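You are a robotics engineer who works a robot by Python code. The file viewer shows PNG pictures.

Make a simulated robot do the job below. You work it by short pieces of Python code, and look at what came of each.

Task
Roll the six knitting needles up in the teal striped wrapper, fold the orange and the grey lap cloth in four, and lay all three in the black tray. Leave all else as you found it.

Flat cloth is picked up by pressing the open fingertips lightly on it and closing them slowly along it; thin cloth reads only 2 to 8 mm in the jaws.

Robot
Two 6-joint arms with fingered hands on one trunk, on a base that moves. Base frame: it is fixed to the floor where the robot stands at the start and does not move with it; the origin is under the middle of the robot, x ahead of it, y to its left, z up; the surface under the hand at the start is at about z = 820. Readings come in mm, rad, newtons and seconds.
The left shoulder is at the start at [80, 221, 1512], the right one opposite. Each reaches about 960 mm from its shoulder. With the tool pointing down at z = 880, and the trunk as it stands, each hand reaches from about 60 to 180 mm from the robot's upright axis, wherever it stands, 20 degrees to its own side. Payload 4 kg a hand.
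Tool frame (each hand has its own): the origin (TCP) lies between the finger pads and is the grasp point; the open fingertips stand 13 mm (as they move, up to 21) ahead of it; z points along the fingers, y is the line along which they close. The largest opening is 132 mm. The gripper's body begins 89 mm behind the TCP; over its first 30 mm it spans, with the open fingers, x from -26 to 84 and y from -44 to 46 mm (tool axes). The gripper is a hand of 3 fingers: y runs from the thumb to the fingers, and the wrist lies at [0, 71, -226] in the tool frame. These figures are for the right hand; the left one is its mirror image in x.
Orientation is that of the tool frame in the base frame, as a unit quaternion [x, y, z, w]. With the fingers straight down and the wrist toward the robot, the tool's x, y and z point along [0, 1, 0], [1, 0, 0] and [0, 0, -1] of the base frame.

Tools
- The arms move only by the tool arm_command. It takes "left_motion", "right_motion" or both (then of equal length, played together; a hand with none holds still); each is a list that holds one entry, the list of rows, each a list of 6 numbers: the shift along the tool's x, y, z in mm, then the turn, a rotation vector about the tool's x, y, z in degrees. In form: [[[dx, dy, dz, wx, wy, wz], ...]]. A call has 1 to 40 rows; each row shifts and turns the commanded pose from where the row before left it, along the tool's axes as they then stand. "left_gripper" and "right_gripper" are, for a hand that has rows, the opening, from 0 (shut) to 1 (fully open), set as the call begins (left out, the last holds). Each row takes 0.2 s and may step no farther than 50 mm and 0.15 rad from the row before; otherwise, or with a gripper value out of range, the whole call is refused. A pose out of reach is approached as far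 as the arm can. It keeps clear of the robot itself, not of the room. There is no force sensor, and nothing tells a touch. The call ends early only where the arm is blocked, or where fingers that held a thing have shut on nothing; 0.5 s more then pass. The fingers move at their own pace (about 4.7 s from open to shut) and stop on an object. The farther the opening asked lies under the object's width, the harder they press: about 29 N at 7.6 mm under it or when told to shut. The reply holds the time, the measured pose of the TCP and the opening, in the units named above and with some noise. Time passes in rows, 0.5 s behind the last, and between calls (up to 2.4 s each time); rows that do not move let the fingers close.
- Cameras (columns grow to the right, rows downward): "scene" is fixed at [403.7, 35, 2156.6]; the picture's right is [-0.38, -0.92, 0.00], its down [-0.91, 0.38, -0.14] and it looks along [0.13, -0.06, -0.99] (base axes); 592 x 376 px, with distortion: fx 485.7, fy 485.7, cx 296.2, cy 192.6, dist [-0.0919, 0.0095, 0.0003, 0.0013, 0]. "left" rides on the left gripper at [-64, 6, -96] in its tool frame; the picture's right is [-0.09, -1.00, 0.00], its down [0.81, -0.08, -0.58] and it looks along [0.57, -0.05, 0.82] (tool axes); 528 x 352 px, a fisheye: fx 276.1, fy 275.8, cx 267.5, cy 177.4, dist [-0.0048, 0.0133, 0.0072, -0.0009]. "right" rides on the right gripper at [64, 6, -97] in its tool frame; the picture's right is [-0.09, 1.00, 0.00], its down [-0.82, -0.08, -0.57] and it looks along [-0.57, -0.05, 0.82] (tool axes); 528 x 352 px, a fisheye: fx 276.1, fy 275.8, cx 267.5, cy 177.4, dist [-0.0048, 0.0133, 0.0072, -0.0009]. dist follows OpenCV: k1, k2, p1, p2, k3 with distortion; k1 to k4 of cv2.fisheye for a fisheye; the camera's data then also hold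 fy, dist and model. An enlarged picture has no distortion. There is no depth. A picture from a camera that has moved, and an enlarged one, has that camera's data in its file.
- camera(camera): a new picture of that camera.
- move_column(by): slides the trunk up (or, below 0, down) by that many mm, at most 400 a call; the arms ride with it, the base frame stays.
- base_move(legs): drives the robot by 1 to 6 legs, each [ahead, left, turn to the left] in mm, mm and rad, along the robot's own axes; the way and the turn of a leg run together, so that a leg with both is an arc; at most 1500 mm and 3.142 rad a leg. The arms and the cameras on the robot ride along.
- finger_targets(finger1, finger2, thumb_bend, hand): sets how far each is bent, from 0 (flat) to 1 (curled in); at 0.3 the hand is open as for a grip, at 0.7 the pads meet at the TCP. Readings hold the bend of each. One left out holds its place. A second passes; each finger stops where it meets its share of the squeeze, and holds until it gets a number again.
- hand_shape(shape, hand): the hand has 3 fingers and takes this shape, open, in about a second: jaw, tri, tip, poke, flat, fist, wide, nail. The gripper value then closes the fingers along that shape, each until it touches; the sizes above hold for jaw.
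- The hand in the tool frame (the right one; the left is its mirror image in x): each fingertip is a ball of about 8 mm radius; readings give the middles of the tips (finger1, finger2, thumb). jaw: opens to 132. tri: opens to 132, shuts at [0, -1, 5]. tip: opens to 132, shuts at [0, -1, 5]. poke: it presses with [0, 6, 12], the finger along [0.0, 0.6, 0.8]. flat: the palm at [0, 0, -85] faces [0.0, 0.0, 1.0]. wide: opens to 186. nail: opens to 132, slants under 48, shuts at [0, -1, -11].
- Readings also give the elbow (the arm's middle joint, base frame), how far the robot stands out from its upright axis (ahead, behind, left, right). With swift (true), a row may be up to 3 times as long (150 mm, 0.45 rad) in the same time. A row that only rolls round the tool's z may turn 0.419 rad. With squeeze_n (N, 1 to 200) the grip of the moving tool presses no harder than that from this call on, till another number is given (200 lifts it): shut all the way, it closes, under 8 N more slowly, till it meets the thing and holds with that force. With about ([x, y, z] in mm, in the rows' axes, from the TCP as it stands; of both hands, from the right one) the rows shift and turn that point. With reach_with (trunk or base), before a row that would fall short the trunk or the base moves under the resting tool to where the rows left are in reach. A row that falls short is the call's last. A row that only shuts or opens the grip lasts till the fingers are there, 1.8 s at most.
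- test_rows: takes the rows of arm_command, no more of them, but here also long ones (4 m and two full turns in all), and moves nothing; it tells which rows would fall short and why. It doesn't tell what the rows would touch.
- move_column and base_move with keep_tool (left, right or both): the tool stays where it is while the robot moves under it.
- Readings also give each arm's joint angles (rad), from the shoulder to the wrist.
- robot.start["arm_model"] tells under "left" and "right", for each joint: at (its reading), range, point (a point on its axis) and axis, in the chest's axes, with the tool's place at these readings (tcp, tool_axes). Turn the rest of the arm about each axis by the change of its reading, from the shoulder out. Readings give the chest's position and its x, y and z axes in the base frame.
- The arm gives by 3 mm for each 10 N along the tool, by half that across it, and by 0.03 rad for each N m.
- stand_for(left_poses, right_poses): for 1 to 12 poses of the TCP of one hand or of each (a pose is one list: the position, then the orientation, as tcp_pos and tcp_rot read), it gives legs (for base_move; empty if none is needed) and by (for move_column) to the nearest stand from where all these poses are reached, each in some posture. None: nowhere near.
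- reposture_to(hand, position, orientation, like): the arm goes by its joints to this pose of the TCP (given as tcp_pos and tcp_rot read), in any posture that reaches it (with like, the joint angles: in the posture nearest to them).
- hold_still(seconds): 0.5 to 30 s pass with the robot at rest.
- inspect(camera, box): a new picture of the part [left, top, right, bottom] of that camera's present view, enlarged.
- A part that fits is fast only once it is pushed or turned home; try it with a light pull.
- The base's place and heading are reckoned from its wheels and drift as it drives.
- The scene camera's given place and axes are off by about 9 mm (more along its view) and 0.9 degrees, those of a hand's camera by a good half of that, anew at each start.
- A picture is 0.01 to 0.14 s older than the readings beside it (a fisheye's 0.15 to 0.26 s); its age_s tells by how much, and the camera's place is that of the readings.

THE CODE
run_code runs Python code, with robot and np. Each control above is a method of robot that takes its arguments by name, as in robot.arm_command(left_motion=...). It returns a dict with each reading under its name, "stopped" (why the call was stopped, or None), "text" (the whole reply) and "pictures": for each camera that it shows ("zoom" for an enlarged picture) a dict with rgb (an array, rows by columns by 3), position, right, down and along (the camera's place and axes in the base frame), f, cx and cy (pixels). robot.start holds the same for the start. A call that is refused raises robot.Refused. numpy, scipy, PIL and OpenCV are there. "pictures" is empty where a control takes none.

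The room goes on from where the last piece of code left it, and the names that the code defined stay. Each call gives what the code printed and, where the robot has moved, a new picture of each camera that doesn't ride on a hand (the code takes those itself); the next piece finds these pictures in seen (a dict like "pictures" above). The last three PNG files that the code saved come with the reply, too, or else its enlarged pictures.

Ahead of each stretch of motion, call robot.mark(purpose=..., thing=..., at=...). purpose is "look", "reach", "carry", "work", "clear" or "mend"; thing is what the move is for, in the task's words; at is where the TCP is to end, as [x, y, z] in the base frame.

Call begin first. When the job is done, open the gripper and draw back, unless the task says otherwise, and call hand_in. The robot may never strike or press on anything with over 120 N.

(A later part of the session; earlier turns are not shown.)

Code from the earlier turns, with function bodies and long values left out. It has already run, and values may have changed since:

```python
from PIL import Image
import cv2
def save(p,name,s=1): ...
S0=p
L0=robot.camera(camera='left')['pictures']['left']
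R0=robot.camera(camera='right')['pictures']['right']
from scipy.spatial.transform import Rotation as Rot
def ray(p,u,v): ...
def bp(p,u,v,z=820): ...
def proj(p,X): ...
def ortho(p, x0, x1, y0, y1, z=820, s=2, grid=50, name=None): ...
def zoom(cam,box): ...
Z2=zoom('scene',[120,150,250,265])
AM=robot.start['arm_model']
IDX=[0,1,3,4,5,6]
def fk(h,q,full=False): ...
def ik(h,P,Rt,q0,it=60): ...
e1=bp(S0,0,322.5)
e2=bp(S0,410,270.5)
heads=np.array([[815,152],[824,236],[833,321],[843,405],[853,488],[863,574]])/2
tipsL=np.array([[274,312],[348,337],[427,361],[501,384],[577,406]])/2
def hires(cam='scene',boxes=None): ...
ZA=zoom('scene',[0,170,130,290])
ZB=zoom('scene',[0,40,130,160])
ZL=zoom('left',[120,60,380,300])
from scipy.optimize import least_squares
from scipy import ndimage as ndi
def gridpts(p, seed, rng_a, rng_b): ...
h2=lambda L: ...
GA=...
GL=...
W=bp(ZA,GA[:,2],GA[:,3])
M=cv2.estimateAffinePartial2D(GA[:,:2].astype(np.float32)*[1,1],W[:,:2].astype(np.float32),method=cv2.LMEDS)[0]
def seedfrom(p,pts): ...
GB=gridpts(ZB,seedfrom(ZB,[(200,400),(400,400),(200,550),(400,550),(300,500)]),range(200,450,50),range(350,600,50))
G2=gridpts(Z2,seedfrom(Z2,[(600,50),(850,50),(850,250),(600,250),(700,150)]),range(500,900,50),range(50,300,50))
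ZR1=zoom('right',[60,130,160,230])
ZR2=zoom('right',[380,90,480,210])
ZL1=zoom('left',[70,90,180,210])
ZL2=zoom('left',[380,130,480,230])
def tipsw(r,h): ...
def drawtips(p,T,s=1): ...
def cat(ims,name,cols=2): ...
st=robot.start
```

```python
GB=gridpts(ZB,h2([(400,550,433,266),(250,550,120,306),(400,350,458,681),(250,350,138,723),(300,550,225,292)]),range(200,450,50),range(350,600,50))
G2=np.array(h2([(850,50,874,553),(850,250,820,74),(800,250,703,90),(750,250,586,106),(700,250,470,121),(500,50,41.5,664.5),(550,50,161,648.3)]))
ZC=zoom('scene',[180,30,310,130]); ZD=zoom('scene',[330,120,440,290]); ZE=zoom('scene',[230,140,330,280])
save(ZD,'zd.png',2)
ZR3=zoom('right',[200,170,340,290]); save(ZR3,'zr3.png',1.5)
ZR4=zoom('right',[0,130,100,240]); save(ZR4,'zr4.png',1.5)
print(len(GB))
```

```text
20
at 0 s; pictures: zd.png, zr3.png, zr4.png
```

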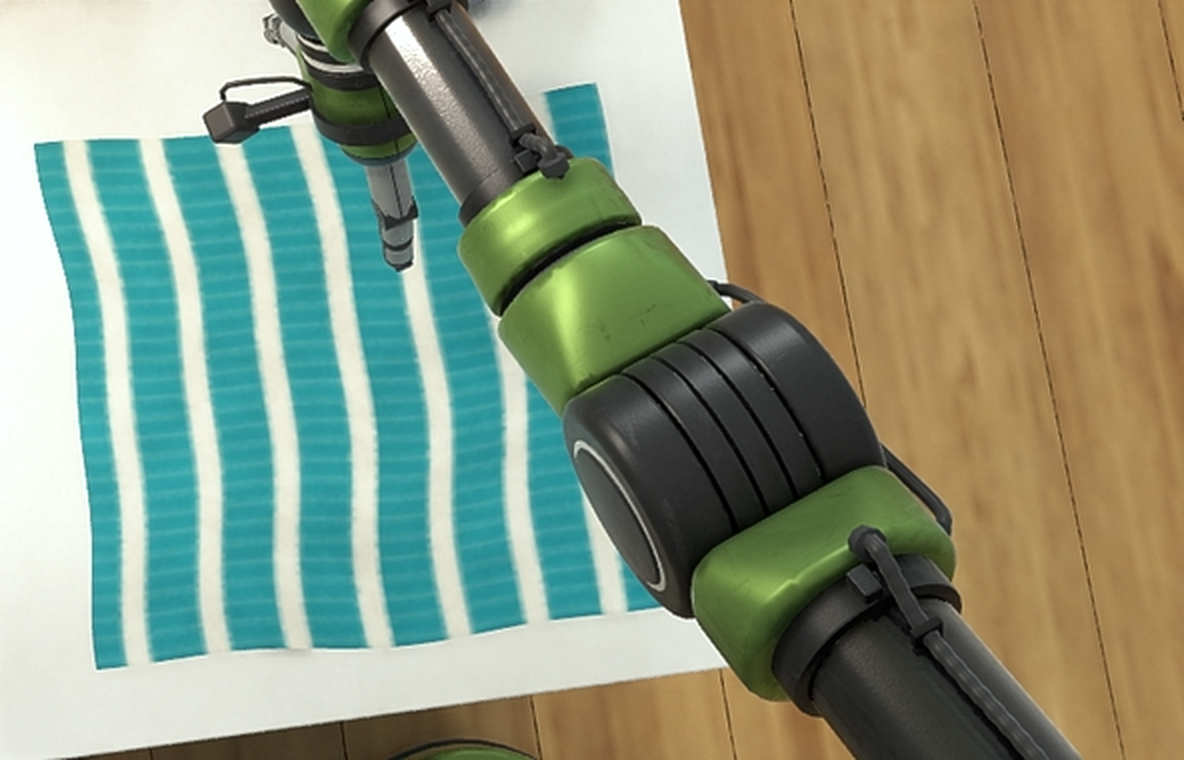

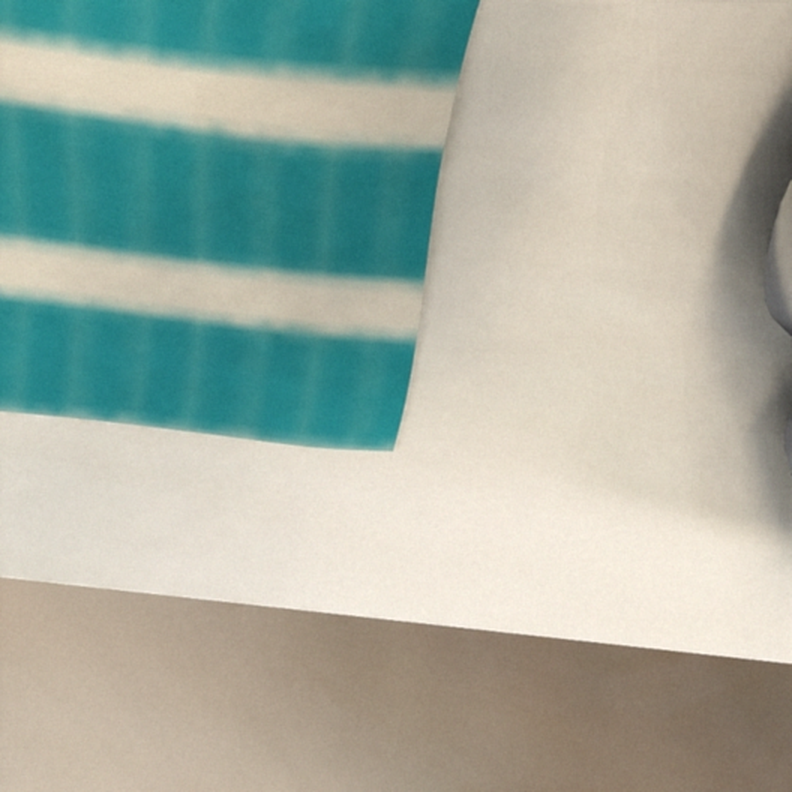

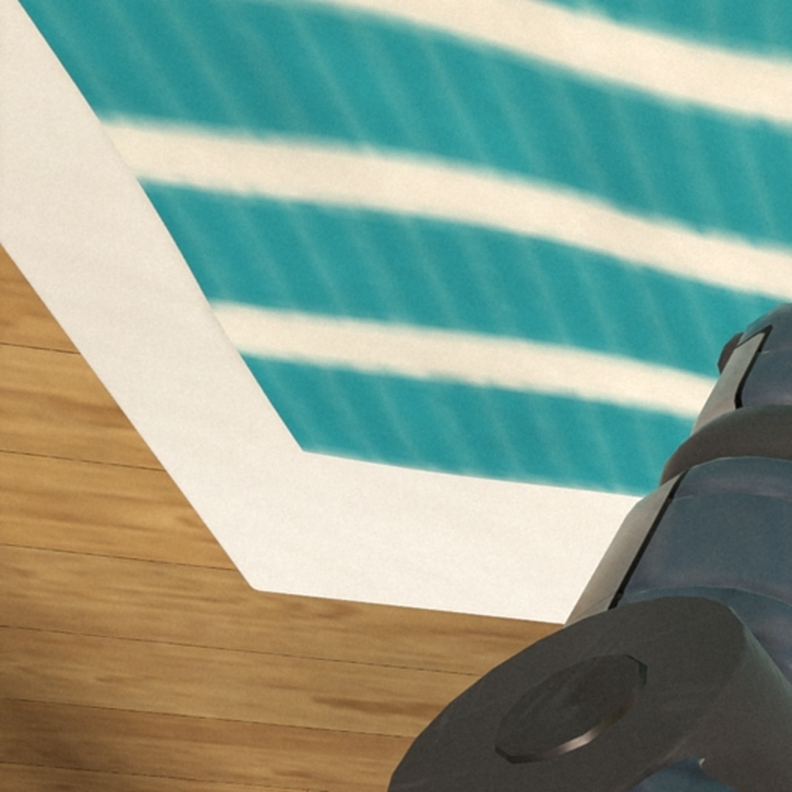

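```python
def corr(p,c):
    # c: 6 params in the camera's own axes (shift mm, rotvec rad)
    B=np.array([p['right'],p['down'],p['along']],float).T
    U_,_,V_=np.linalg.svd(B); B=U_@V_
    q=dict(p); q['position']=np.array(p['position'])+B@c[:3]; B2=B@Rot.from_rotvec(c[3:]).as_matrix()
    q['right'],q['down'],q['along']=B2[:,0],B2[:,1],B2[:,2]; return q
px=lambda u,v,s:np.array([(u+0.5)/s-0.5,(v+0.5)/s-0.5])
TL=tipsw(st,'left'); TR=tipsw(st,'right')
known=[('left',ZL1,TL[0],(272,202),6),('left',ZL1,TL[1],(322,364),6),('left',ZL2,TL[2],(218,252),6),
       ('right',ZR1,TR[2],(287,272),6),('right',ZR2,TR[0],(194,229),6),('right',ZR2,TR[1],(143,395),6),('scene',ZD,TR[2],px(400,257,2),1.5)]
ties=[[('scene',ZD,px(596,84,2)),('right',ZR3,px(394,450,1.5))],
      [('scene',ZD,px(545,92,2)),('right',ZR3,px(415,340,1.5))],
      [('scene',ZD,px(603,615,2)),('right',ZR4,px(208,300,1.5))],
      [('scene',ZD,px(627,611,2)),('right',ZR4,px(240,354,1.5))],
      [('scene',ZD,px(527,623,2)),('right',ZR4,px(99,117,1.5))],
      [('scene',ZD,px(550,620,2)),('right',ZR4,px(140,180,1.5))],
      [('scene',ZD,px(291,127,2)),('right',R0,px(626,147,2))]]
grids=[('scene',ZA,GA,0.3),('scene',ZB,GB,0.3),('scene',Z2,G2,0.6),('left',ZL,GL,0.4)]
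def unpack(x): return dict(scene=x[0:6],left=x[6:12],right=x[12:18]),x[18:21],x[21],x[22]
def matw(m,z,ab):
    c,s=np.cos(m[2]),np.sin(m[2]); ab=np.atleast_2d(ab)
    return np.stack([m[0]+c*ab[:,1]+s*ab[:,0],m[1]+s*ab[:,1]-c*ab[:,0],np.full(len(ab),z)],-1)
def res(x):
    C,m,zt,dm=unpack(x); r=[]
    r+=list(C['scene']/[6,6,12,.01,.01,.01])+list(C['left']/[3.5,3.5,5,.006,.006,.006])+list(C['right']/[3.5,3.5,5,.006,.006,.006])
    r+=[(zt-820)/4,(dm-1)/1]
    for cam,p,G,sg in grids: r+=list(((proj(corr(p,C[cam]),matw(m,zt+dm,G[:,:2]))-G[:,2:])/sg).ravel())
    for cam,p,X,uv,sg in known: r+=list((proj(corr(p,C[cam]),X)[0]-uv)/sg)
    for t in ties:
        a=[bp(corr(p,C[cam]),*uv,zt+1)[:2] for cam,p,uv in t]; r+=list((a[0]-a[1])/1.0)
    return np.array(r)
x0=np.zeros(23); x0[18:21]=[726,1022,np.radians(-15.1)]; x0[21]=820; x0[22]=1
sol=least_squares(res,x0,x_scale=[1,1,1,.001,.001,.001]*3+[1,1,.001,1,1])
CAL,MAT,ZT,DM=unpack(sol.x); np.set_printoptions(suppress=True,precision=3,linewidth=150)
cov=np.linalg.inv(sol.jac.T@sol.jac)
print(CAL,MAT,np.degrees(MAT[2]),ZT,DM,sol.cost,len(sol.fun)); print(np.sqrt(np.diag(cov))); print(sol.fun[-28:])
```

```text
{'scene': array([ 51.634, -32.571,  52.945,  -0.019,  -0.04 ,   0.011]), 'left': array([-4.521, -1.255, -3.839, -0.008, -0.014, -0.003]), 'right': array([ 4.571, -0.225,  1.786,  0.031, -0.008,  0.001])} [740.31  994.443  -0.276] -15.831203163560577 835.2581645868179 0.8891505831425589 826.7010957683306 198
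[1.095 0.946 1.04  0.001 0.001 0.001 0.537 0.465 0.654 0.001 0.002 0.002 0.752 0.689 0.646 0.004 0.004 0.002 1.341 0.526 0.002 0.924 0.871]
[ 1.421  1.522  1.411  1.188 -3.848  1.57   1.976  1.972 -0.142  1.38  -0.51   1.864  4.057 -0.506 -0.689  0.355  0.266  0.965 -0.656 -0.06   0.182
  0.717  0.21  -0.345 -0.278  0.431  0.213  5.192]
at 0 s; pictures: none, as the robot has not moved
```

```python
th=np.radians(-15.1); Uv=np.array([np.cos(th),np.sin(th),0]); Vv=np.array([-np.sin(th),np.cos(th),0])
for nm,p,G in (('A',ZA,GA),('B',ZB,GB),('2',Z2,G2),('L',ZL,GL)):
    W=bp(p,G[:,2],G[:,3]); 
    print(nm,[(int(a),int(b),round(w@Vv,1),round(w@Uv,1)) for (a,b),w in zip(G[:,:2],W)][::2 if nm!='2' else 1])
```

```text
A [(200, 50, np.float64(971.4), np.float64(482.9)), (200, 150, np.float64(971.4), np.float64(586.5)), (200, 250, np.float64(971.3), np.float64(690.7)), (250, 100, np.float64(921.1), np.float64(535.2)), (250, 200, np.float64(921.1), np.float64(638.8)), (300, 50, np.float64(870.8), np.float64(483.2)), (300, 150, np.float64(870.8), np.float64(586.8)), (300, 250, np.float64(870.8), np.float64(690.9)), (350, 100, np.float64(820.4), np.float64(535.5)), (350, 200, np.float64(820.4), np.float64(639.1)), (400, 50, np.float64(770.0), np.float64(483.6)), (400, 150, np.float64(770.0), np.float64(587.1)), (400, 250, np.float64(770.1), np.float64(691.2)), (450, 100, np.float64(719.6), np.float64(535.8)), (450, 200, np.float64(719.7), np.float64(639.4)), (500, 50, np.float64(669.2), np.float64(483.9)), (550, 50, np.float64(619.0), np.float64(484.1))]
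B [(250, 350, np.float64(921.2), np.float64(793.9)), (250, 450, np.float64(921.1), np.float64(897.2)), (250, 550, np.float64(921.1), np.float64(1001.0)), (300, 400, np.float64(870.8), np.float64(846.0)), (300, 500, np.float64(870.8), np.float64(949.3)), (350, 350, np.float64(820.5), np.float64(794.2)), (350, 450, np.float64(820.5), np.float64(897.5)), (350, 550, np.float64(820.5), np.float64(1001.3)), (400, 400, np.float64(770.2), np.float64(846.3)), (400, 500, np.float64(770.2), np.float64(949.5))]
2 [(850, 50, np.float64(317.5), np.float64(484.5)), (850, 250, np.float64(317.8), np.float64(692.7)), (800, 250, np.float64(368.5), np.float64(692.3)), (750, 250, np.float64(419.3), np.float64(691.9)), (700, 250, np.float64(469.4), np.float64(691.9)), (500, 50, np.float64(669.2), np.float64(483.9)), (550, 50, np.float64(619.0), np.float64(484.1))]
L [(300, 100, np.float64(869.2), np.float64(541.7)), (350, 100, np.float64(817.4), np.float64(541.3)), (400, 100, np.float64(765.7), np.float64(540.9)), (450, 50, np.float64(715.2), np.float64(487.6)), (450, 150, np.float64(713.3), np.float64(592.6)), (500, 100, np.float64(662.9), np.float64(540.1)), (550, 50, np.float64(612.6), np.float64(487.0)), (550, 150, np.float64(611.0), np.float64(591.6))]
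at 0 s; pictures: none, as the robot has not moved
```

```python
def res(x):
    C,m,zt,dm=unpack(x); r=[]
    r+=list(C['scene']/[6,6,12,.01,.01,.01])+list(C['left']/[3.5,3.5,5,.006,.006,.006])+list(C['right']/[3.5,3.5,5,.006,.006,.006])
    r+=[(zt-820)/4,(dm-1)/1]
    for cam,p,G,sg in grids: r+=list(((proj(corr(p,C[cam]),matw(m,zt+dm,G[:,:2]*x[23:25]))-G[:,2:])/sg).ravel())
    for cam,p,X,uv,sg in known: r+=list((proj(corr(p,C[cam]),X)[0]-uv)/sg)
    for t in ties:
        a=[bp(corr(p,C[cam]),*uv,zt+1)[:2] for cam,p,uv in t]; r+=list((a[0]-a[1])/1.0)
    return np.array(r)
x0=np.r_[x0[:23],1,1.03]
sol=least_squares(res,x0,x_scale=[1,1,1,.001,.001,.001]*3+[1,1,.001,1,1,.001,.001])
CAL,MAT,ZT,DM=unpack(sol.x); MS=sol.x[23:25]
cov=np.linalg.inv(sol.jac.T@sol.jac)
print(CAL,MAT,np.degrees(MAT[2]),ZT,DM,MS,sol.cost,len(sol.fun)); print(np.sqrt(np.diag(cov))); print(sol.fun[-28:])
th=MAT[2]; Uv=np.array([np.cos(th),np.sin(th),0]); Vv=np.array([-np.sin(th),np.cos(th),0]); Zv=np.array([0,0,1.])
TB=np.array([Uv,Vv,Zv]).T
tw=lambda X:np.array(X,float)@TB.T   # table->world
wt=lambda X:np.array(X,float)@TB
for z in (835,840,845,850):
    print(z,wt(bp(corr(Z2,CAL['scene']),heads[:,0],heads[:,1],z))[:,:2].round(1).tolist())
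    tz=np.array([px(*q,2) for q in [(119,430),(274,478),(424,522),(554,562),(686,601)]])
    print('  ',wt(bp(corr(ZL,CAL['left']),tz[:,0],tz[:,1],z))[:,:2].round(1).tolist(), wt(bp(corr(Z2,CAL['scene']),271/2,226/2,z)))
```

```text
{'scene': array([-0.172,  2.136, -0.139,  0.007,  0.005,  0.01 ]), 'left': array([-7.145,  1.664, -0.643,  0.01 , -0.002, -0.003]), 'right': array([ 2.961, -1.963,  2.853,  0.006,  0.007, -0.   ])} [ 735.243 1006.163   -0.271] -15.514171641362594 821.6418762971946 0.7417699972061678 [1.002 1.035] 28.00798535186408 198
[2.08  1.42  3.191 0.001 0.001 0.001 0.551 0.477 0.677 0.002 0.002 0.002 0.753 0.669 0.642 0.004 0.004 0.002 1.418 2.649 0.002 1.237 0.881 0.003
 0.003]
[ 0.21  -0.781  0.113  0.218 -0.448  0.728 -0.139 -0.043  0.496 -0.117 -0.681  0.204 -0.331 -1.735 -0.589  0.398  0.414 -0.226 -0.266 -0.304  0.93
  0.678 -0.185 -0.868 -0.426 -0.004  0.706  0.3  ]
835 [[661.8, 318.4], [625.3, 318.6], [588.6, 318.9], [552.6, 318.7], [517.3, 318.5], [481.1, 318.4]]
   [[627.6, 569.9], [589.3, 570.2], [549.9, 569.9], [513.5, 570.1], [474.4, 569.9]] [660.993 550.229 835.   ]
840 [[660.7, 317.7], [624.4, 318.0], [587.8, 318.2], [552.0, 318.0], [516.8, 317.8], [480.7, 317.7]]
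   [[625.9, 566.2], [588.5, 566.5], [550.1, 566.2], [514.5, 566.4], [476.4, 566.2]] [659.921 548.685 840.   ]
845 [[659.7, 317.1], [623.4, 317.3], [587.0, 317.6], [551.3, 317.4], [516.3, 317.1], [480.3, 317.0]]
   [[624.1, 562.4], [587.7, 562.8], [550.2, 562.4], [515.5, 562.7], [478.3, 562.4]] [658.848 547.141 845.   ]
850 [[658.6, 316.4], [622.5, 316.6], [586.2, 316.9], [550.6, 316.7], [515.7, 316.5], [479.9, 316.4]]
   [[622.4, 558.7], [586.9, 559.1], [550.3, 558.7], [516.5, 559.0], [480.3, 558.7]] [657.776 545.597 850.   ]
at 0 s; pictures: none, as the robot has not moved
```

```python
R00=np.array([[0,1,0],[1,0,0],[0,0,-1.]]).T
def ori(lean=0,yaw=0,roll=0):
    # table frame. yaw: tool y turned left of u; lean>0: fingers point toward tool +y side; roll>0: fingers point toward tool +x side
    return Rot.from_euler('z',yaw,degrees=True).as_matrix()@R00@Rot.from_euler('x',-lean,degrees=True).as_matrix()@Rot.from_euler('y',roll,degrees=True).as_matrix()
print(ori(30)[:,2],ori(0,0,30)[:,2])
def reach(h,P,R,base,q0=None):
    # base: (u,v,heading deg,chest z) in table frame
    Rb=Rot.from_euler('z',base[2],degrees=True).as_matrix(); c=np.array([base[0],base[1],base[3]])+Rb@[6.5,6.4,0]
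    q0=AM[h]['at'] if q0 is None else q0
    return ik(h,Rb.T@(np.array(P)-c),Rb.T@R,q0,120)
for bu,bv,cz in ((70,20,1512),(70,20,1470),(70,60,1490),(70,20,1440)):
    print('base',bu,bv,cz)
    for nm,h,P,R in [('n1','left',(659,435,850),ori(20)),('n6','left',(480,435,850),ori(20)),('n6up','left',(480,435,900),ori(20)),('pl','left',(600,20,835),ori(0)),('pl20','left',(600,20,835),ori(20)),
        ('edgeL','left',(690,120,835),ori(0)),('edgeR','right',(690,-80,835),ori(0)),('edgeL10','left',(690,120,835),ori(10)),('gL','left',(580,110,838),ori(-10)),('gL0','left',(580,110,838),ori(0)),('gL75','left',(560,110,860),ori(75)),('gR','right',(580,-70,838),ori(-10)),('g500','left',(500,110,838),ori(0))]:
        q,e=reach(h,P,R,(bu,bv,0,cz)); print('  ',nm,q.round(2),round(e,1))
```

```text
[ 0.5    0.    -0.866] [ 0.     0.5   -0.866]
base 70 20 1512
   n1 [ 0.36  0.47  0.    0.87 -0.12 -1.68 -0.36] 0.0
   n6 [ 0.54 -0.03  0.    1.56 -0.18 -1.83 -0.56] 0.0
   n6up [ 0.54 -0.04  0.    1.71 -0.19 -1.98 -0.59] 0.2
   pl [-0.41  0.78  0.    0.25  0.26 -1.68  0.35] 6.4
   pl20 [-0.48  0.35  0.    1.03  0.16 -1.69  0.47] 0.0
   edgeL [-0.21  0.92  0.    0.03  0.12 -1.64  0.17] 52.1
   edgeR [-0.19  0.7   0.    0.49  0.12 -1.88  0.18] 47.1
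   edgeL10 [-0.22  0.65  0.    0.56  0.11 -1.72  0.21] 11.9
   gL [-0.25  0.7   0.    0.36  0.2  -1.91  0.23] 3.1
   gL0 [-0.27  0.45  0.    0.84  0.19 -1.97  0.28] 0.0
   gL75 [-0.58 -0.26  0.    1.47 -0.48 -0.75  0.86] 0.0
   gR [-0.23  0.75  0.    0.24  0.18 -1.85  0.2 ] 0.6
   g500 [-0.32  0.19  0.    1.23  0.23 -2.01  0.36] 24.2
base 70 20 1470
   n1 [ 0.36  0.43  0.    1.07 -0.13 -1.83 -0.37] 0.0
   n6 [ 0.54 -0.04  0.    1.69 -0.19 -1.95 -0.58] 0.1
   n6up [ 0.53 -0.03  0.    1.83 -0.21 -2.01 -0.61] 28.1
   pl [-0.41  0.61  0.    0.7   0.28 -1.95  0.43] 0.0
   pl20 [-0.48  0.32  0.    1.2   0.17 -1.83  0.5 ] 0.0
   edgeL [-0.21  0.89  0.    0.19  0.13 -1.77  0.18] 34.0
   edgeR [-0.19  0.75  0.    0.49  0.12 -1.93  0.19] 23.7
   edgeL10 [-0.22  0.68  0.    0.59  0.11 -1.79  0.21] 0.1
   gL [-0.25  0.57  0.    0.73  0.23 -2.01  0.29] 43.9
   gL0 [-0.27  0.4   0.    1.05  0.2  -2.01  0.31] 38.0
   gL75 [-0.58 -0.3   0.    1.64 -0.43 -0.86  0.78] 0.0
   gR [-0.23  0.56  0.    0.75  0.21 -2.01  0.27] 49.0
   g500 [-0.31  0.17  0.    1.4   0.25 -2.01  0.4 ] 67.9
base 70 60 1490
   n1 [ 0.29  0.4   0.    1.05 -0.1  -1.8  -0.3 ] 0.0
   n6 [ 0.44 -0.08  0.    1.68 -0.16 -1.92 -0.47] 0.1
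   n6up [ 0.44 -0.08  0.    1.83 -0.17 -2.01 -0.49] 16.3
   pl [-0.48  0.73  0.    0.42  0.3  -1.79  0.44] 4.9
   pl20 [-0.55  0.4   0.    1.02  0.18 -1.72  0.55] 0.1
   edgeL [-0.27  0.92  0.    0.11  0.16 -1.7   0.23] 50.3
   edgeR [-0.12  0.72  0.    0.49  0.08 -1.91  0.12] 29.7
   edgeL10 [-0.29  1.01  0.    0.03  0.14 -1.39  0.22] 7.1
   gL [-0.32  0.73  0.    0.37  0.26 -1.94  0.3 ] 0.0
   gL0 [-0.34  0.47  0.    0.88  0.24 -2.01  0.37] 1.8
   gL75 [-0.71 -0.22  0.    1.51 -0.5  -0.87  0.95] 0.0
   gR [-0.16  0.56  0.    0.68  0.14 -2.01  0.17] 30.9
   g500 [-0.4   0.22  0.    1.26  0.3  -2.01  0.47] 34.9
base 70 20 1440
   n1 [ 0.36  0.42  0.    1.17 -0.13 -1.92 -0.39] 0.0
   n6 [ 0.54 -0.03  0.    1.77 -0.2  -2.01 -0.6 ] 10.0
   n6up [ 0.53 -0.01  0.    1.91 -0.22 -2.01 -0.63] 56.7
   pl [-0.41  0.56  0.    0.87  0.3  -2.01  0.47] 19.8
   pl20 [-0.48  0.31  0.    1.3   0.17 -1.92  0.51] 0.0
   edgeL [-0.21  1.01  0.    0.03  0.13 -1.72  0.18] 11.0
   edgeR [-0.19  0.75  0.    0.56  0.13 -1.99  0.2 ] 7.5
   edgeL10 [-0.22  0.63  0.    0.78  0.12 -1.93  0.23] 0.0
   gL [-0.25  0.53  0.    0.91  0.25 -2.01  0.33] 86.5
   gL0 [-0.27  0.39  0.    1.18  0.22 -2.01  0.34] 71.4
   gL75 [-0.58 -0.33  0.    1.75 -0.4  -0.94  0.74] 0.0
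   gR [-0.22  0.52  0.    0.93  0.23 -2.01  0.3 ] 91.4
   g500 [-0.31  0.16  0.    1.51  0.27 -2.01  0.43] 100.1
at 0 s; pictures: none, as the robot has not moved
```

```python
cs=lambda p:corr(p,CAL['scene'])
print('wrapper',[wt(bp(cs(ZD),*px(*q,2),822)).round(0) for q in [(35,143),(596,84),(96,670)]], wt(bp(corr(ZR4,CAL['right']),*px(303,450,1.5),822)).round(0))
print('table edge',wt(bp(cs(S0),0,322.5,821)),wt(bp(cs(ZD),*px(720,668,2),821)),wt(bp(cs(ZD),*px(700,130,2),821)),'corner',wt(bp(corr(ZR4,CAL['right']),*px(255,589,1.5),821)))
for h in (250,350): print('base front',wt(bp(cs(ZD),*px(450,741,2),h)),bp(cs(S0),320,296,h))
tgt=tw([60,20,0])[:2]; b=np.array(st['robot x, y, heading']); dth=th-b[2]
d=Rot.from_euler('z',-(b[2]+dth/2)).as_matrix()[:2,:2]@(tgt-b[:2])
print(d,dth)
robot.mark(purpose='reach',thing='knitting needles',at=[float(x) for x in tw([480,435,848])])
r=robot.base_move(legs=[[float(d[0]),float(d[1]),float(dth)]]); print(r['text']); last=r
```

```text
wrapper [array([709., 197., 822.]), array([ 700., -164.,  822.]), array([375., 201., 822.])] [ 366. -162.  822.]
table edge [328.327 977.919 821.   ] [ 324.972 -179.637  821.   ] [ 661.234 -225.122  821.   ] corner [ 325.037 -225.505  821.   ]
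base front [272.246 -72.744 250.   ] [260.744  -9.663 250.   ]
base front [277.769 -61.473 350.   ] [268.142  -7.269 350.   ]
[61.997 17.423] -0.2747733758613102
time_s: 1.9
left_tcp_pos: [763.8, 131.4, 944.0]
left_tcp_rot: [0.8, 0.6, -0.001, -0.003]
left_grip_width: 132.0
left_shape: jaw
left_bend: [0.3, 0.3, 0.3]
left_fingertips: [[-11.9, 74.6, 5.0], [12.2, 73.9, 4.9], [-0.1, -74.2, 3.5]]
left_joint angles: [0.148, 0.841, 0.0, 0.492, -0.108, -2.025, -0.159]
left_elbow: [506.0, 156.0, 1290.0]
right_tcp_pos: [634.5, -330.4, 943.9]
right_tcp_rot: [0.8, 0.6, -0.002, -0.001]
right_grip_width: 132.0
right_shape: jaw
right_bend: [0.3, 0.3, 0.3]
right_fingertips: [[11.5, 74.3, 4.6], [-12.7, 73.7, 5.0], [0.0, -74.9, 4.6]]
right_joint angles: [-0.089, 0.85, 0.0, 0.476, 0.063, -2.021, 0.096]
right_elbow: [381.0, -286.0, 1293.0]
trunk travel left (down, up): [-764.0, 76.0]
robot x, y, heading: [67.1, 10.0, -0.282]
stands out: [770.0, 290.0, 360.0, 300.0]
chest position: [72.9, 6.0, 1511.6]
chest axes: [[0.9599, -0.2804, -0.005], [0.2804, 0.9599, -0.0002], [0.0048, -0.0012, 1.0]]
at 2 s; pictures: scene
```

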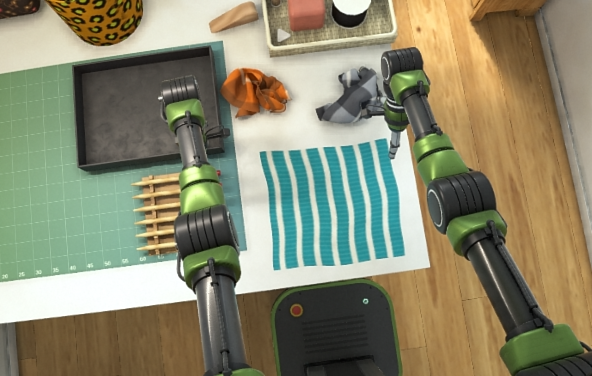

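```python
ODO=np.zeros(3) # true world = Rz(ODO[2]) told + ODO[:2]
def RO(o=None):
    o=ODO if o is None else o
    return TB.T@Rot.from_euler('z',o[2]).as_matrix(), TB.T@np.array([o[0],o[1],0])
def told2t(P,o=None):
    A,b=RO(o); return np.array(P,float)@A.T+b
def t2told(P):
    A,b=RO(); return (np.array(P,float)-b)@A
def tp(p,cam,o=None,C=None):
    C=CAL if C is None else C
    q=corr(p,C[cam]); A,b=(TB.T,np.zeros(3)) if cam=='scene' else RO(o)
    q['position']=A@q['position']+b
    for k in ('right','down','along'): q[k]=A@q[k]
    return q
def pose(h,r=None):
    r=last if r is None else r; A,b=RO()
    return told2t(r[h+'_tcp_pos']),A@Rot.from_quat(r[h+'_tcp_rot']).as_matrix()
def tips(h,r=None):
    r=last if r is None else r; P,R=pose(h,r); return P+np.array(r[h+'_fingertips'])@R.T
def cam(c): return tp(robot.camera(camera=c)['pictures'][c],c)
def zm(c,box): return tp(zoom(c,box),c)
def zat(c,P,half):
    p=cam(c); uv=proj(p,P)[0]; H,W=p['rgb'].shape[:2]
    a=1.0 if c!='scene' else 380/592
    l=int(np.clip(uv[0]-half,0,W-2*half)); t=int(np.clip(uv[1]-half*a,0,H-2*half*a))
    return zm(c,[l,t,l+int(2*half),t+int(2*half*a)])
L1raw=robot.camera(camera='left')['pictures']['left']; R1raw=robot.camera(camera='right')['pictures']['right']
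save(L1raw,'l.png',2); save(R1raw,'r.png',2)
ZS1raw=zoom('scene',[310,60,430,170]); Image.fromarray(drawtips(tp(ZS1raw,'scene'),tips('right'),2)).save('s.png')
```

```text
at 2 s; pictures: l.png, r.png, s.png
```

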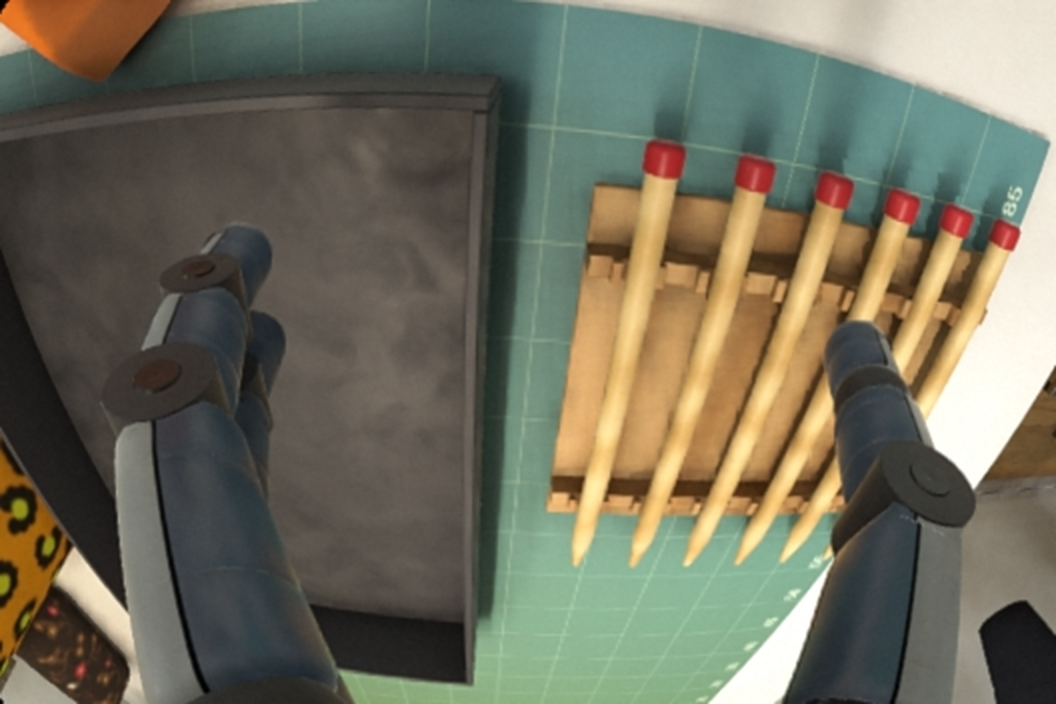

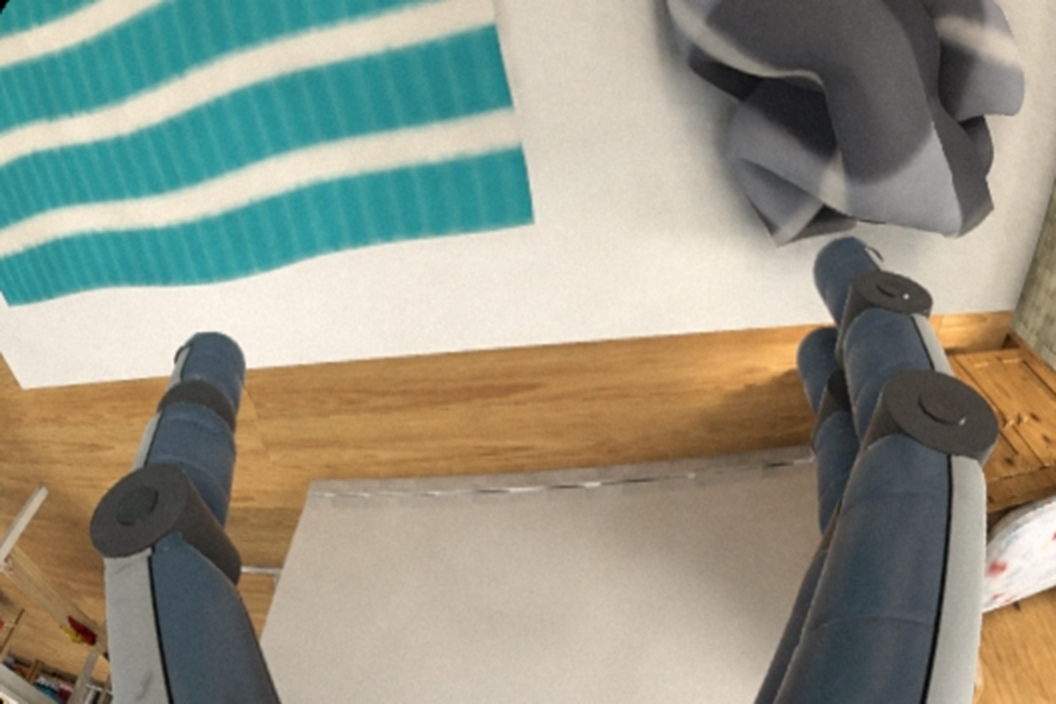

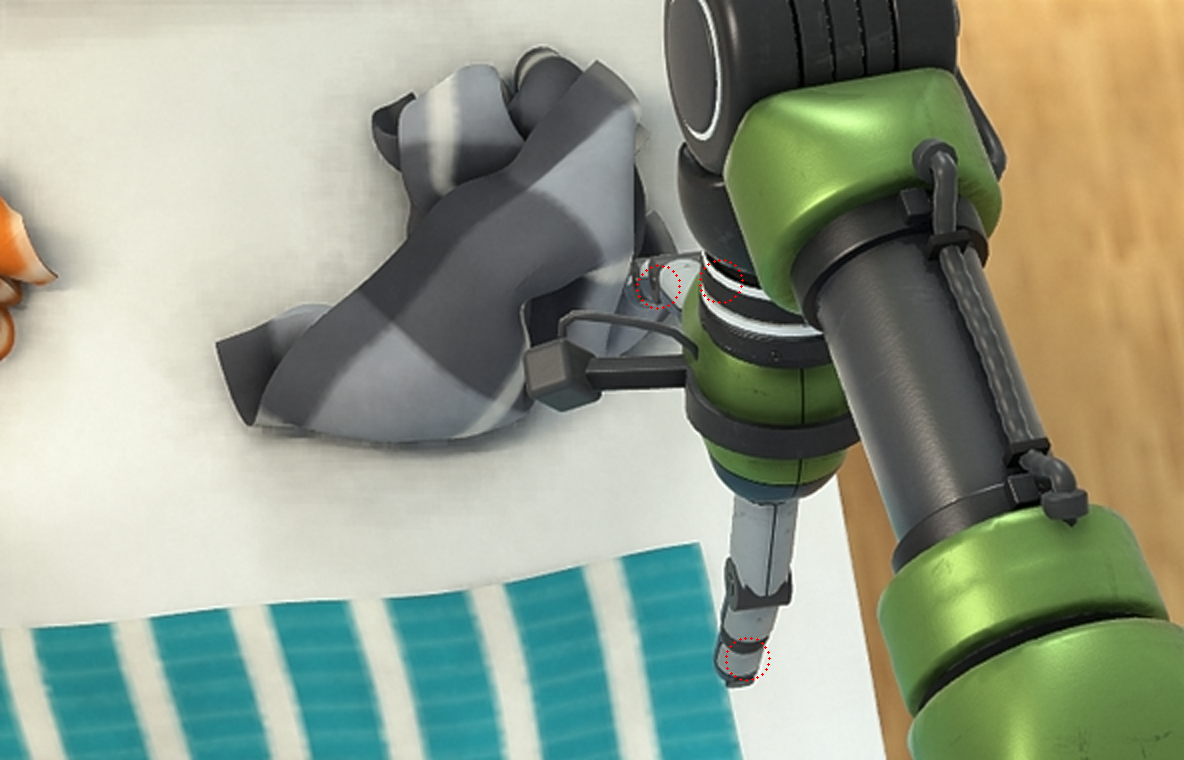

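```python
def tri(obs):
    A=np.zeros((3,3)); b=np.zeros(3)
    for p,uv in obs:
        d=ray(p,*uv)[0]; M_=np.eye(3)-np.outer(d,d); w=1/ (0.3 if np.linalg.norm(p['position'][2])<2000 else 0.5)**2
        A+=w*M_; b+=w*M_@p['position']
    X=np.linalg.solve(A,b); return X,[np.linalg.norm(np.cross(ray(p,*uv)[0],X-p['position'])) for p,uv in obs]
G1=np.array(h2([(850,250,553,128),(800,250,545,242),(850,150,795,163),(850,200,685,143)]))
hL=[(664,158),(756,173),(835,190),(902,205),(956,221),(1005,236)]
tL1=[(634,564),(687,563),(739,561),(783,558)]; tL0=[(119,430),(274,478),(424,522),(554,562)]
def res2(x,out=False):
    C,m,zt,dm=unpack(x); o=x[25:28]; r=list(res(x[:25]))+list(o/[5,5,.01]); z0=np.zeros(3)
    L=tp(L1raw,'left',o,C); Rr=tp(R1raw,'right',o,C)
    r+=list(((proj(L,wt(matw(m,zt+dm,G1[:,:2]*x[23:25])))-G1[:,2:])/0.6).ravel())
    Xs=[]
    def tie(obs,sg):
        X,_=tri(obs); Xs.append(X)
        for (p,uv),s in zip(obs,sg): r.extend((proj(p,X)[0]-uv)/s)
        return X
    for k in range(6): tie([(L,px(*hL[k],2)),(tp(Z2,'scene',o,C),heads[k])],[1,1])
    for k in range(4): tie([(L,px(*tL1[k],2)),(tp(ZL,'left',z0,C),px(*tL0[k],2))],[1,1])
    r+=list((np.array(Xs)[:,2]-x[28])/1.0)
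    for a,b in [((534,223),(596,84)),((521,146),(545,92))]:
        r+=list((bp(Rr,*px(*a,2),zt+1)-bp(tp(ZD,'scene',o,C),*px(*b,2),zt+1))[:2]/0.8)
    r+=list((bp(Rr,*px(10,305,2),zt+1)-bp(tp(ZR4,'right',z0,C),*px(303,450,1.5),zt+1))[:2]/2)
    T=told2t(tipsw(last,'right')[2],o); r+=list((proj(tp(ZS1raw,'scene',o,C),T)[0]-px(741,657,2))/1.5)
    return np.array(Xs) if out else np.array(r)
sol2=least_squares(res2,np.r_[sol.x,0,0,0,848],x_scale=[1,1,1,.001,.001,.001]*3+[1,1,.001,1,1,.001,.001,1,1,.001,1])
CAL,MAT,ZT,DM=unpack(sol2.x); ODO=sol2.x[25:28]; MS=sol2.x[23:25]
print(CAL,MAT,ZT,DM,ODO,sol2.x[28],sol2.cost,len(sol2.fun)); print(np.sqrt(np.diag(np.linalg.inv(sol2.jac.T@sol2.jac))))
print(res2(sol2.x,True)); print(pose('left'),pose('right'))
```

```text
{'scene': array([0.025, 2.264, 1.941, 0.007, 0.004, 0.011]), 'left': array([-7.16 ,  1.493, -0.341,  0.008, -0.003, -0.002]), 'right': array([ 2.99 , -1.644,  2.812,  0.008,  0.005,  0.   ])} [ 735.566 1005.004   -0.272] 822.0882660613751 0.9871896054384148 [-1.758  2.578  0.004] 847.7491117378015 42.348589457210174 267
[1.935 1.272 2.412 0.001 0.001 0.001 0.478 0.458 0.668 0.001 0.002 0.001 0.692 0.653 0.627 0.004 0.003 0.002 1.282 2.282 0.001 1.088 0.863 0.003
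 0.002 0.494 0.881 0.001 1.025]
[[658.823 316.771 847.071]
 [622.49  316.733 847.971]
 [586.295 317.188 847.841]
 [550.67  316.889 848.002]
 [515.886 317.467 847.74 ]
 [479.979 317.582 848.759]
 [622.799 559.994 848.404]
 [587.068 560.912 847.549]
 [550.073 560.564 847.579]
 [515.58  561.464 846.575]]
(array([697.253, 335.428, 944.   ]), array([[ 0.009,  1.   , -0.006],
       [ 1.   , -0.009,  0.002],
       [ 0.002, -0.006, -1.   ]])) (array([ 697.899, -144.131,  943.9  ]), array([[ 0.009,  1.   , -0.004],
       [ 1.   , -0.009, -0.002],
       [-0.002, -0.004, -1.   ]]))
at 2 s; pictures: none, as the robot has not moved
```

```python
from scipy.spatial.transform import Slerp
CMD={h:pose(h) for h in ('left','right')}
LOG=[]
def dense(start,wps,blend=15,wrot=330.):
    Ps=[np.array(start[0],float)]+[np.array(w[0],float) for w in wps]; Rs=[start[1]]+[w[1] for w in wps]
    Q=Rot.from_matrix(np.array(Rs)); L=[0]
    for i in range(1,len(Ps)): L.append(L[-1]+max(np.linalg.norm(Ps[i]-Ps[i-1]),wrot*(Q[i]*Q[i-1].inv()).magnitude(),1e-3))
    return np.array(Ps),Q,np.array(L)
def plan(wps,step=44,blend=12,n=None,ein=2,eout=2.5,vs=None,start=None):
    # wps: {hand:[(P,R),...]} with equally many waypoints for both hands; vs: speed factor for each leg
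    D={h:dense((start or CMD)[h],w) for h,w in wps.items()}
    seg=np.max([np.diff(d[2]) for d in D.values()],0)
    if vs is not None: seg=seg/np.array(vs,float)
    L=np.r_[0,np.cumsum(seg)]; T=L[-1]; N=max(int(T),20)+1; s=np.linspace(0,T,N)
    if n is None: n=int(np.ceil(T/step+(ein+eout)/2))
    t=np.linspace(0,n,2001); v=np.minimum(1,np.minimum((t+1e-6)/max(ein,1e-6),(n-t+1e-6)/max(eout,1e-6))); c=np.cumsum(v); c=(c-c[0])/(c[-1]-c[0])*T
    sk=np.interp(np.arange(1,n+1),t,c); out={}
    for h,(Ps,Q,_) in D.items():
        P=np.stack([np.interp(s,L,Ps[:,k]) for k in range(3)],-1); q=Slerp(L,Q)(np.clip(s,0,T)).as_quat()
        for i in range(1,N):
            if q[i]@q[i-1]<0: q[i]*=-1
        X=np.c_[P,q]
        if blend and len(Ps)>2:
            sg=blend/(T/(N-1)); m=min(int(4*sg)+1,N-1)
            E=np.r_[2*X[0]-X[m:0:-1],X,2*X[-1]-X[-2:-m-2:-1]]; X2=ndi.gaussian_filter1d(E,sg,axis=0,mode='nearest')[m:m+N]
            w=np.linspace(0,1,N)[:,None]; X=X2+(1-w)*(X[0]-X2[0])+w*(X[-1]-X2[-1])
        Y=np.stack([np.interp(sk,s,X[:,k]) for k in range(7)],-1)
        out[h]=[(y[:3],Rot.from_quat(y[3:]).as_matrix()) for y in Y]
    return out
def rows(h,ps,start=None):
    P,R=start or CMD[h]; o=[]
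    for P2,R2 in ps:
        o.append([float(x) for x in np.r_[R.T@(np.array(P2)-P),np.degrees(Rot.from_matrix(R.T@R2).as_rotvec())]]); P,R=np.array(P2),R2
    return o
def chest(r=None):
    r=last if r is None else r; A,b=RO(); return told2t(r['chest position']),A@np.array(r['chest axes']).T
def simik(pl,dz=0,verbose=True,q0=None):
    c,Rc=chest(); c=c+[0,0,dz]; res_={}
    for h,ps in pl.items():
        q=np.array(last[h+'_joint angles']) if q0 is None else q0[h]; es=[]; qs=[]; rg=np.array(AM[h]['range'])
        for P,R in ps:
            q,e=ik(h,Rc.T@(P-c),Rc.T@R,q,60); es.append(e); qs.append(q)
        qs=np.array(qs); res_[h]=(qs,np.array(es))
        if verbose: print(h,'n',len(ps),'max err',round(max(es),1),'at',int(np.argmax(es)),'qmin',qs.min(0).round(2),'qmax',qs.max(0).round(2),'dq',np.abs(np.diff(qs,axis=0)).max().round(2) if len(qs)>1 else 0)
    return res_
def status(hs=('left','right')):
    for h in hs:
        P,R=pose(h); print(h,'P',P.round(1),'err',(P-CMD[h][0]).round(1),'rerr',np.degrees(Rot.from_matrix(R@CMD[h][1].T).as_rotvec()).round(1),'w',last[h+'_grip_width'],'tips',last[h+'_fingertips'],'q',last[h+'_joint angles'])
    print('t',last['time_s'],'stopped',last['stopped'],'chest z',last['chest position'][2])
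def run(pl,grip=None,quiet=False,**kw):
    global last
    n=max(len(p) for p in pl.values())
    for i0 in range(0,n,40):
        a=dict(kw)
        for h,ps in pl.items():
            ps=list(ps)+[ps[-1]]*(n-len(ps)); a[h+'_motion']=[rows(h,ps[i0:i0+40])]
            if grip and h in grip and i0==0: a[h+'_gripper']=float(np.clip(grip[h]/132,0,1))
        last=robot.arm_command(**a)
        for h,ps in pl.items():
            ps=list(ps)+[ps[-1]]*(n-len(ps)); CMD[h]=(np.array(ps[min(i0+39,n-1)][0],float),ps[min(i0+39,n-1)][1])
        LOG.append({k:v for k,v in last.items() if k!='pictures'})
        if last['stopped']:
            print('STOPPED',last['text']); 
            for h in pl: CMD[h]=pose(h)
            break
    if not quiet: status(tuple(pl))
    return last
def test(pl):
    a={h+'_motion':[rows(h,ps)] for h,ps in pl.items()}; r=robot.test_rows(**a); print(r['text'][:900]); return r
def mark(purpose,thing,P): robot.mark(purpose=purpose,thing=thing,at=[round(float(x),1) for x in t2told(P)])
NU=[479.8,515.6,551.0,586.8,622.6,658.6]; NV=432.; NZ=847.8
Rn=ori(20)
pre=np.array([NU[0],NV,NZ])-38*Rn[:,2]
pl=plan({'left':[((590,390,935),ori(14)),(pre,Rn)]},blend=25)
simik(pl); test(pl)
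mark('reach','knitting needle',[NU[0],NV,NZ])
r=run(pl,{'left':34}); print(r['pictures'].keys())
p=zm('left',[130,40,410,300]); Image.fromarray(drawtips(p,tips('left'),2)).save('l.png')
```

```text
left n 9 max err 51.0 at 2 qmin [ 0.16 -0.05  0.    0.59 -0.19 -2.01 -0.57] qmax [ 0.54  0.79  0.    1.68 -0.11 -1.93 -0.17] dq 0.35
left hand would fall short: row 1, 2, 3, 4, 5, 6, 7, 8, 9 (row 1: joint 5 at its end (1 is at the shoulder); short by 9.0 mm and 0.017 rad; another posture of the arm reaches the last pose; with reach_with the robot looks for a place from which the rows are in reach)
left fingertips at the last pose, as now bent (base frame): [[630.0, 257.0, 906.0], [636.0, 280.0, 906.0], [498.0, 306.0, 856.0]]
left P [695.9 335.9 944.6] err [229.1 -96.1  61.1] rerr [ 0.2 20.2 -0.5] w 86.7 tips [[-12.2, 50.1, 5.3], [11.7, 50.4, 4.8], [0.0, -51.9, 4.7]] q [0.148, 0.841, 0.0, 0.492, -0.108, -2.025, -0.159]
t 2.8 stopped None chest z 1511.6
dict_keys([])
at 3 s; pictures: scene, l.png
```

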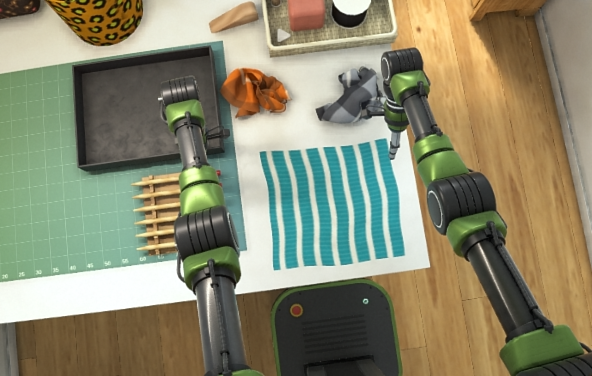

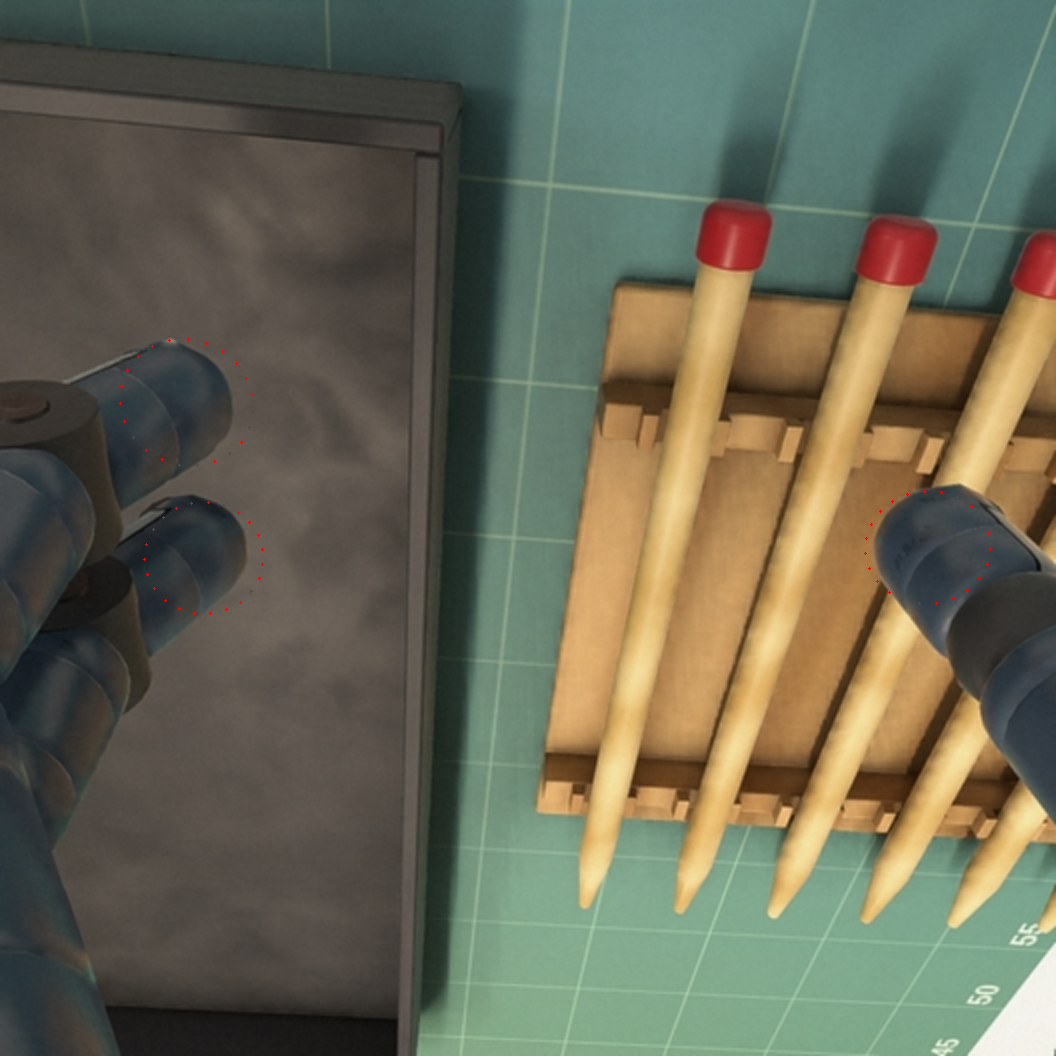

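```python
print(last['text'][:400])
r=robot.camera(camera='left'); print([k for k in r.keys()])
CMD['left']=pose('left')
pl=plan({'left':[((665,350,938),ori(14)),((560,405,915),ori(22)),(pre,Rn)]},blend=20)
simik(pl); t=test(pl); print({k:v for k,v in t.items() if k!='text'})
```

```text
time_s: 2.8
left_tcp_pos: [762.6, 132.2, 944.6]
left_tcp_rot: [0.8, 0.6, 0.0, -0.002]
left_grip_width: 86.7
left_shape: jaw
left_bend: [0.44, 0.44, 0.43]
left_fingertips: [[-12.2, 50.1, 5.3], [11.7, 50.4, 4.8], [0.0, -51.9, 4.7]]
left_joint angles: [0.148, 0.841, 0.0, 0.492, -0.108, -2.025, -0.159]
left_elbow: [506.0, 156.0, 1290.0]
left hand out of reach, approached as far as the arm can: row 1 (
['stopped', 'text', 'taken', 'pictures']
left n 10 max err 24.2 at 1 qmin [ 0.15 -0.04  0.    0.57 -0.19 -2.01 -0.57] qmax [ 0.54  0.8   0.    1.68 -0.1  -1.93 -0.17] dq 0.31
left hand would fall short: row 1, 2, 3, 4, 5, 6, 7, 8, 9, 10 (row 1: joint 5 at its end (1 is at the shoulder); short by 4.0 mm and 0.017 rad; another posture of the arm reaches the last pose; with reach_with the robot looks for a place from which the rows are in reach)
left fingertips at the last pose, as now bent (base frame): [[588.0, 268.0, 889.0], [595.0, 291.0, 889.0], [542.0, 294.0, 872.0]]
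{'stopped': None, 'left hand would fall short': 'row 1, 2, 3, 4, 5, 6, 7, 8, 9, 10 (row 1: joint 5 at its end (1 is at the shoulder); short by 4.0 mm and 0.017 rad; another posture of the arm reaches the last pose; with reach_with the robot looks for a place from which the rows are in reach)', 'left fingertips at the last pose, as now bent (base frame)': [[588.0, 268.0, 889.0], [595.0, 291.0, 889.0], [542.0, 294.0, 872.0]], 'pictures': {}}
at 4 s; pictures: scene
```

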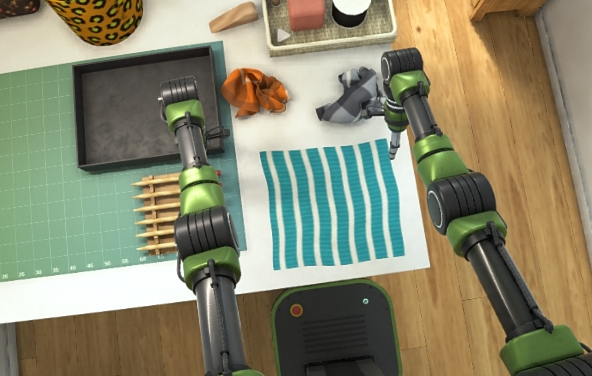

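```python
def chk(pl,start=None):
    ok=True
    n=max(len(p) for p in pl.values())
    a={h+'_motion':[rows(h,(list(ps)+[ps[-1]]*(n-len(ps)))[:40])] for h,ps in pl.items()}; r=robot.test_rows(**a)
    for k,v in r.items():
        if 'short' in k: print(k,v); ok=False
    return ok
_run=run
def run(pl,grip=None,quiet=False,check=True,**kw):
    if check and not chk(pl): raise RuntimeError('would fall short')
    r=_run(pl,grip,quiet,**kw)
    if 'out of reach' in r['text']:
        print(r['text'][r['text'].find('out of reach')-12:][:400])
        for h in pl: CMD[h]=pose(h)
        raise RuntimeError('fell short')
    return r
def qof(h,P,R,q0=None):
    c,Rc=chest(); return ik(h,Rc.T@(np.array(P)-c),Rc.T@R,last[h+'_joint angles'] if q0 is None else q0,200)
def fkt(h,q):
    c,Rc=chest(); P,R=fk(h,q); return c+Rc@P,Rc@R
def jwps(h,qs,m=8):
    out=[]
    for a,b in zip(qs[:-1],qs[1:]):
        for t in np.linspace(0,1,m+1)[1:]: out.append(fkt(h,np.array(a)*(1-t)+np.array(b)*t))
    return out
q0=np.array(last['left_joint angles']); Rn=ori(22); pre=np.array([NU[0],NV,NZ])-38*Rn[:,2]; q1,e=qof('left',pre,Rn); print(q1,e, fkt('left',q0)[0]-CMD['left'][0])
qa=q0+0.12*(q1-q0); qa[5]=-1.93
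qb=q0+0.55*(q1-q0); qb[5]=-1.86
W=jwps('left',[q0,qa,qb,q1],3); W[-1]=(pre,Rn)
print(np.array([w[0] for w in W]).round(0))
pl=plan({'left':W},blend=8,ein=1); simik(pl); print(chk(pl))
```

```text
[ 0.552 -0.065  0.     1.699 -0.17  -1.9   -0.576] 0.00015014170188146515 [-4.14  -0.476  2.549]
[[693. 344. 937.]
 [694. 352. 928.]
 [695. 361. 920.]
 [672. 385. 898.]
 [643. 407. 882.]
 [610. 423. 872.]
 [563. 432. 869.]
 [515. 435. 872.]
 [466. 432. 883.]]
left n 9 max err 0.1 at 3 qmin [ 0.17 -0.07  0.    0.56 -0.17 -1.98 -0.58] qmax [ 0.55  0.79  0.    1.7  -0.11 -1.87 -0.18] dq 0.19
True
at 4 s; pictures: scene
```

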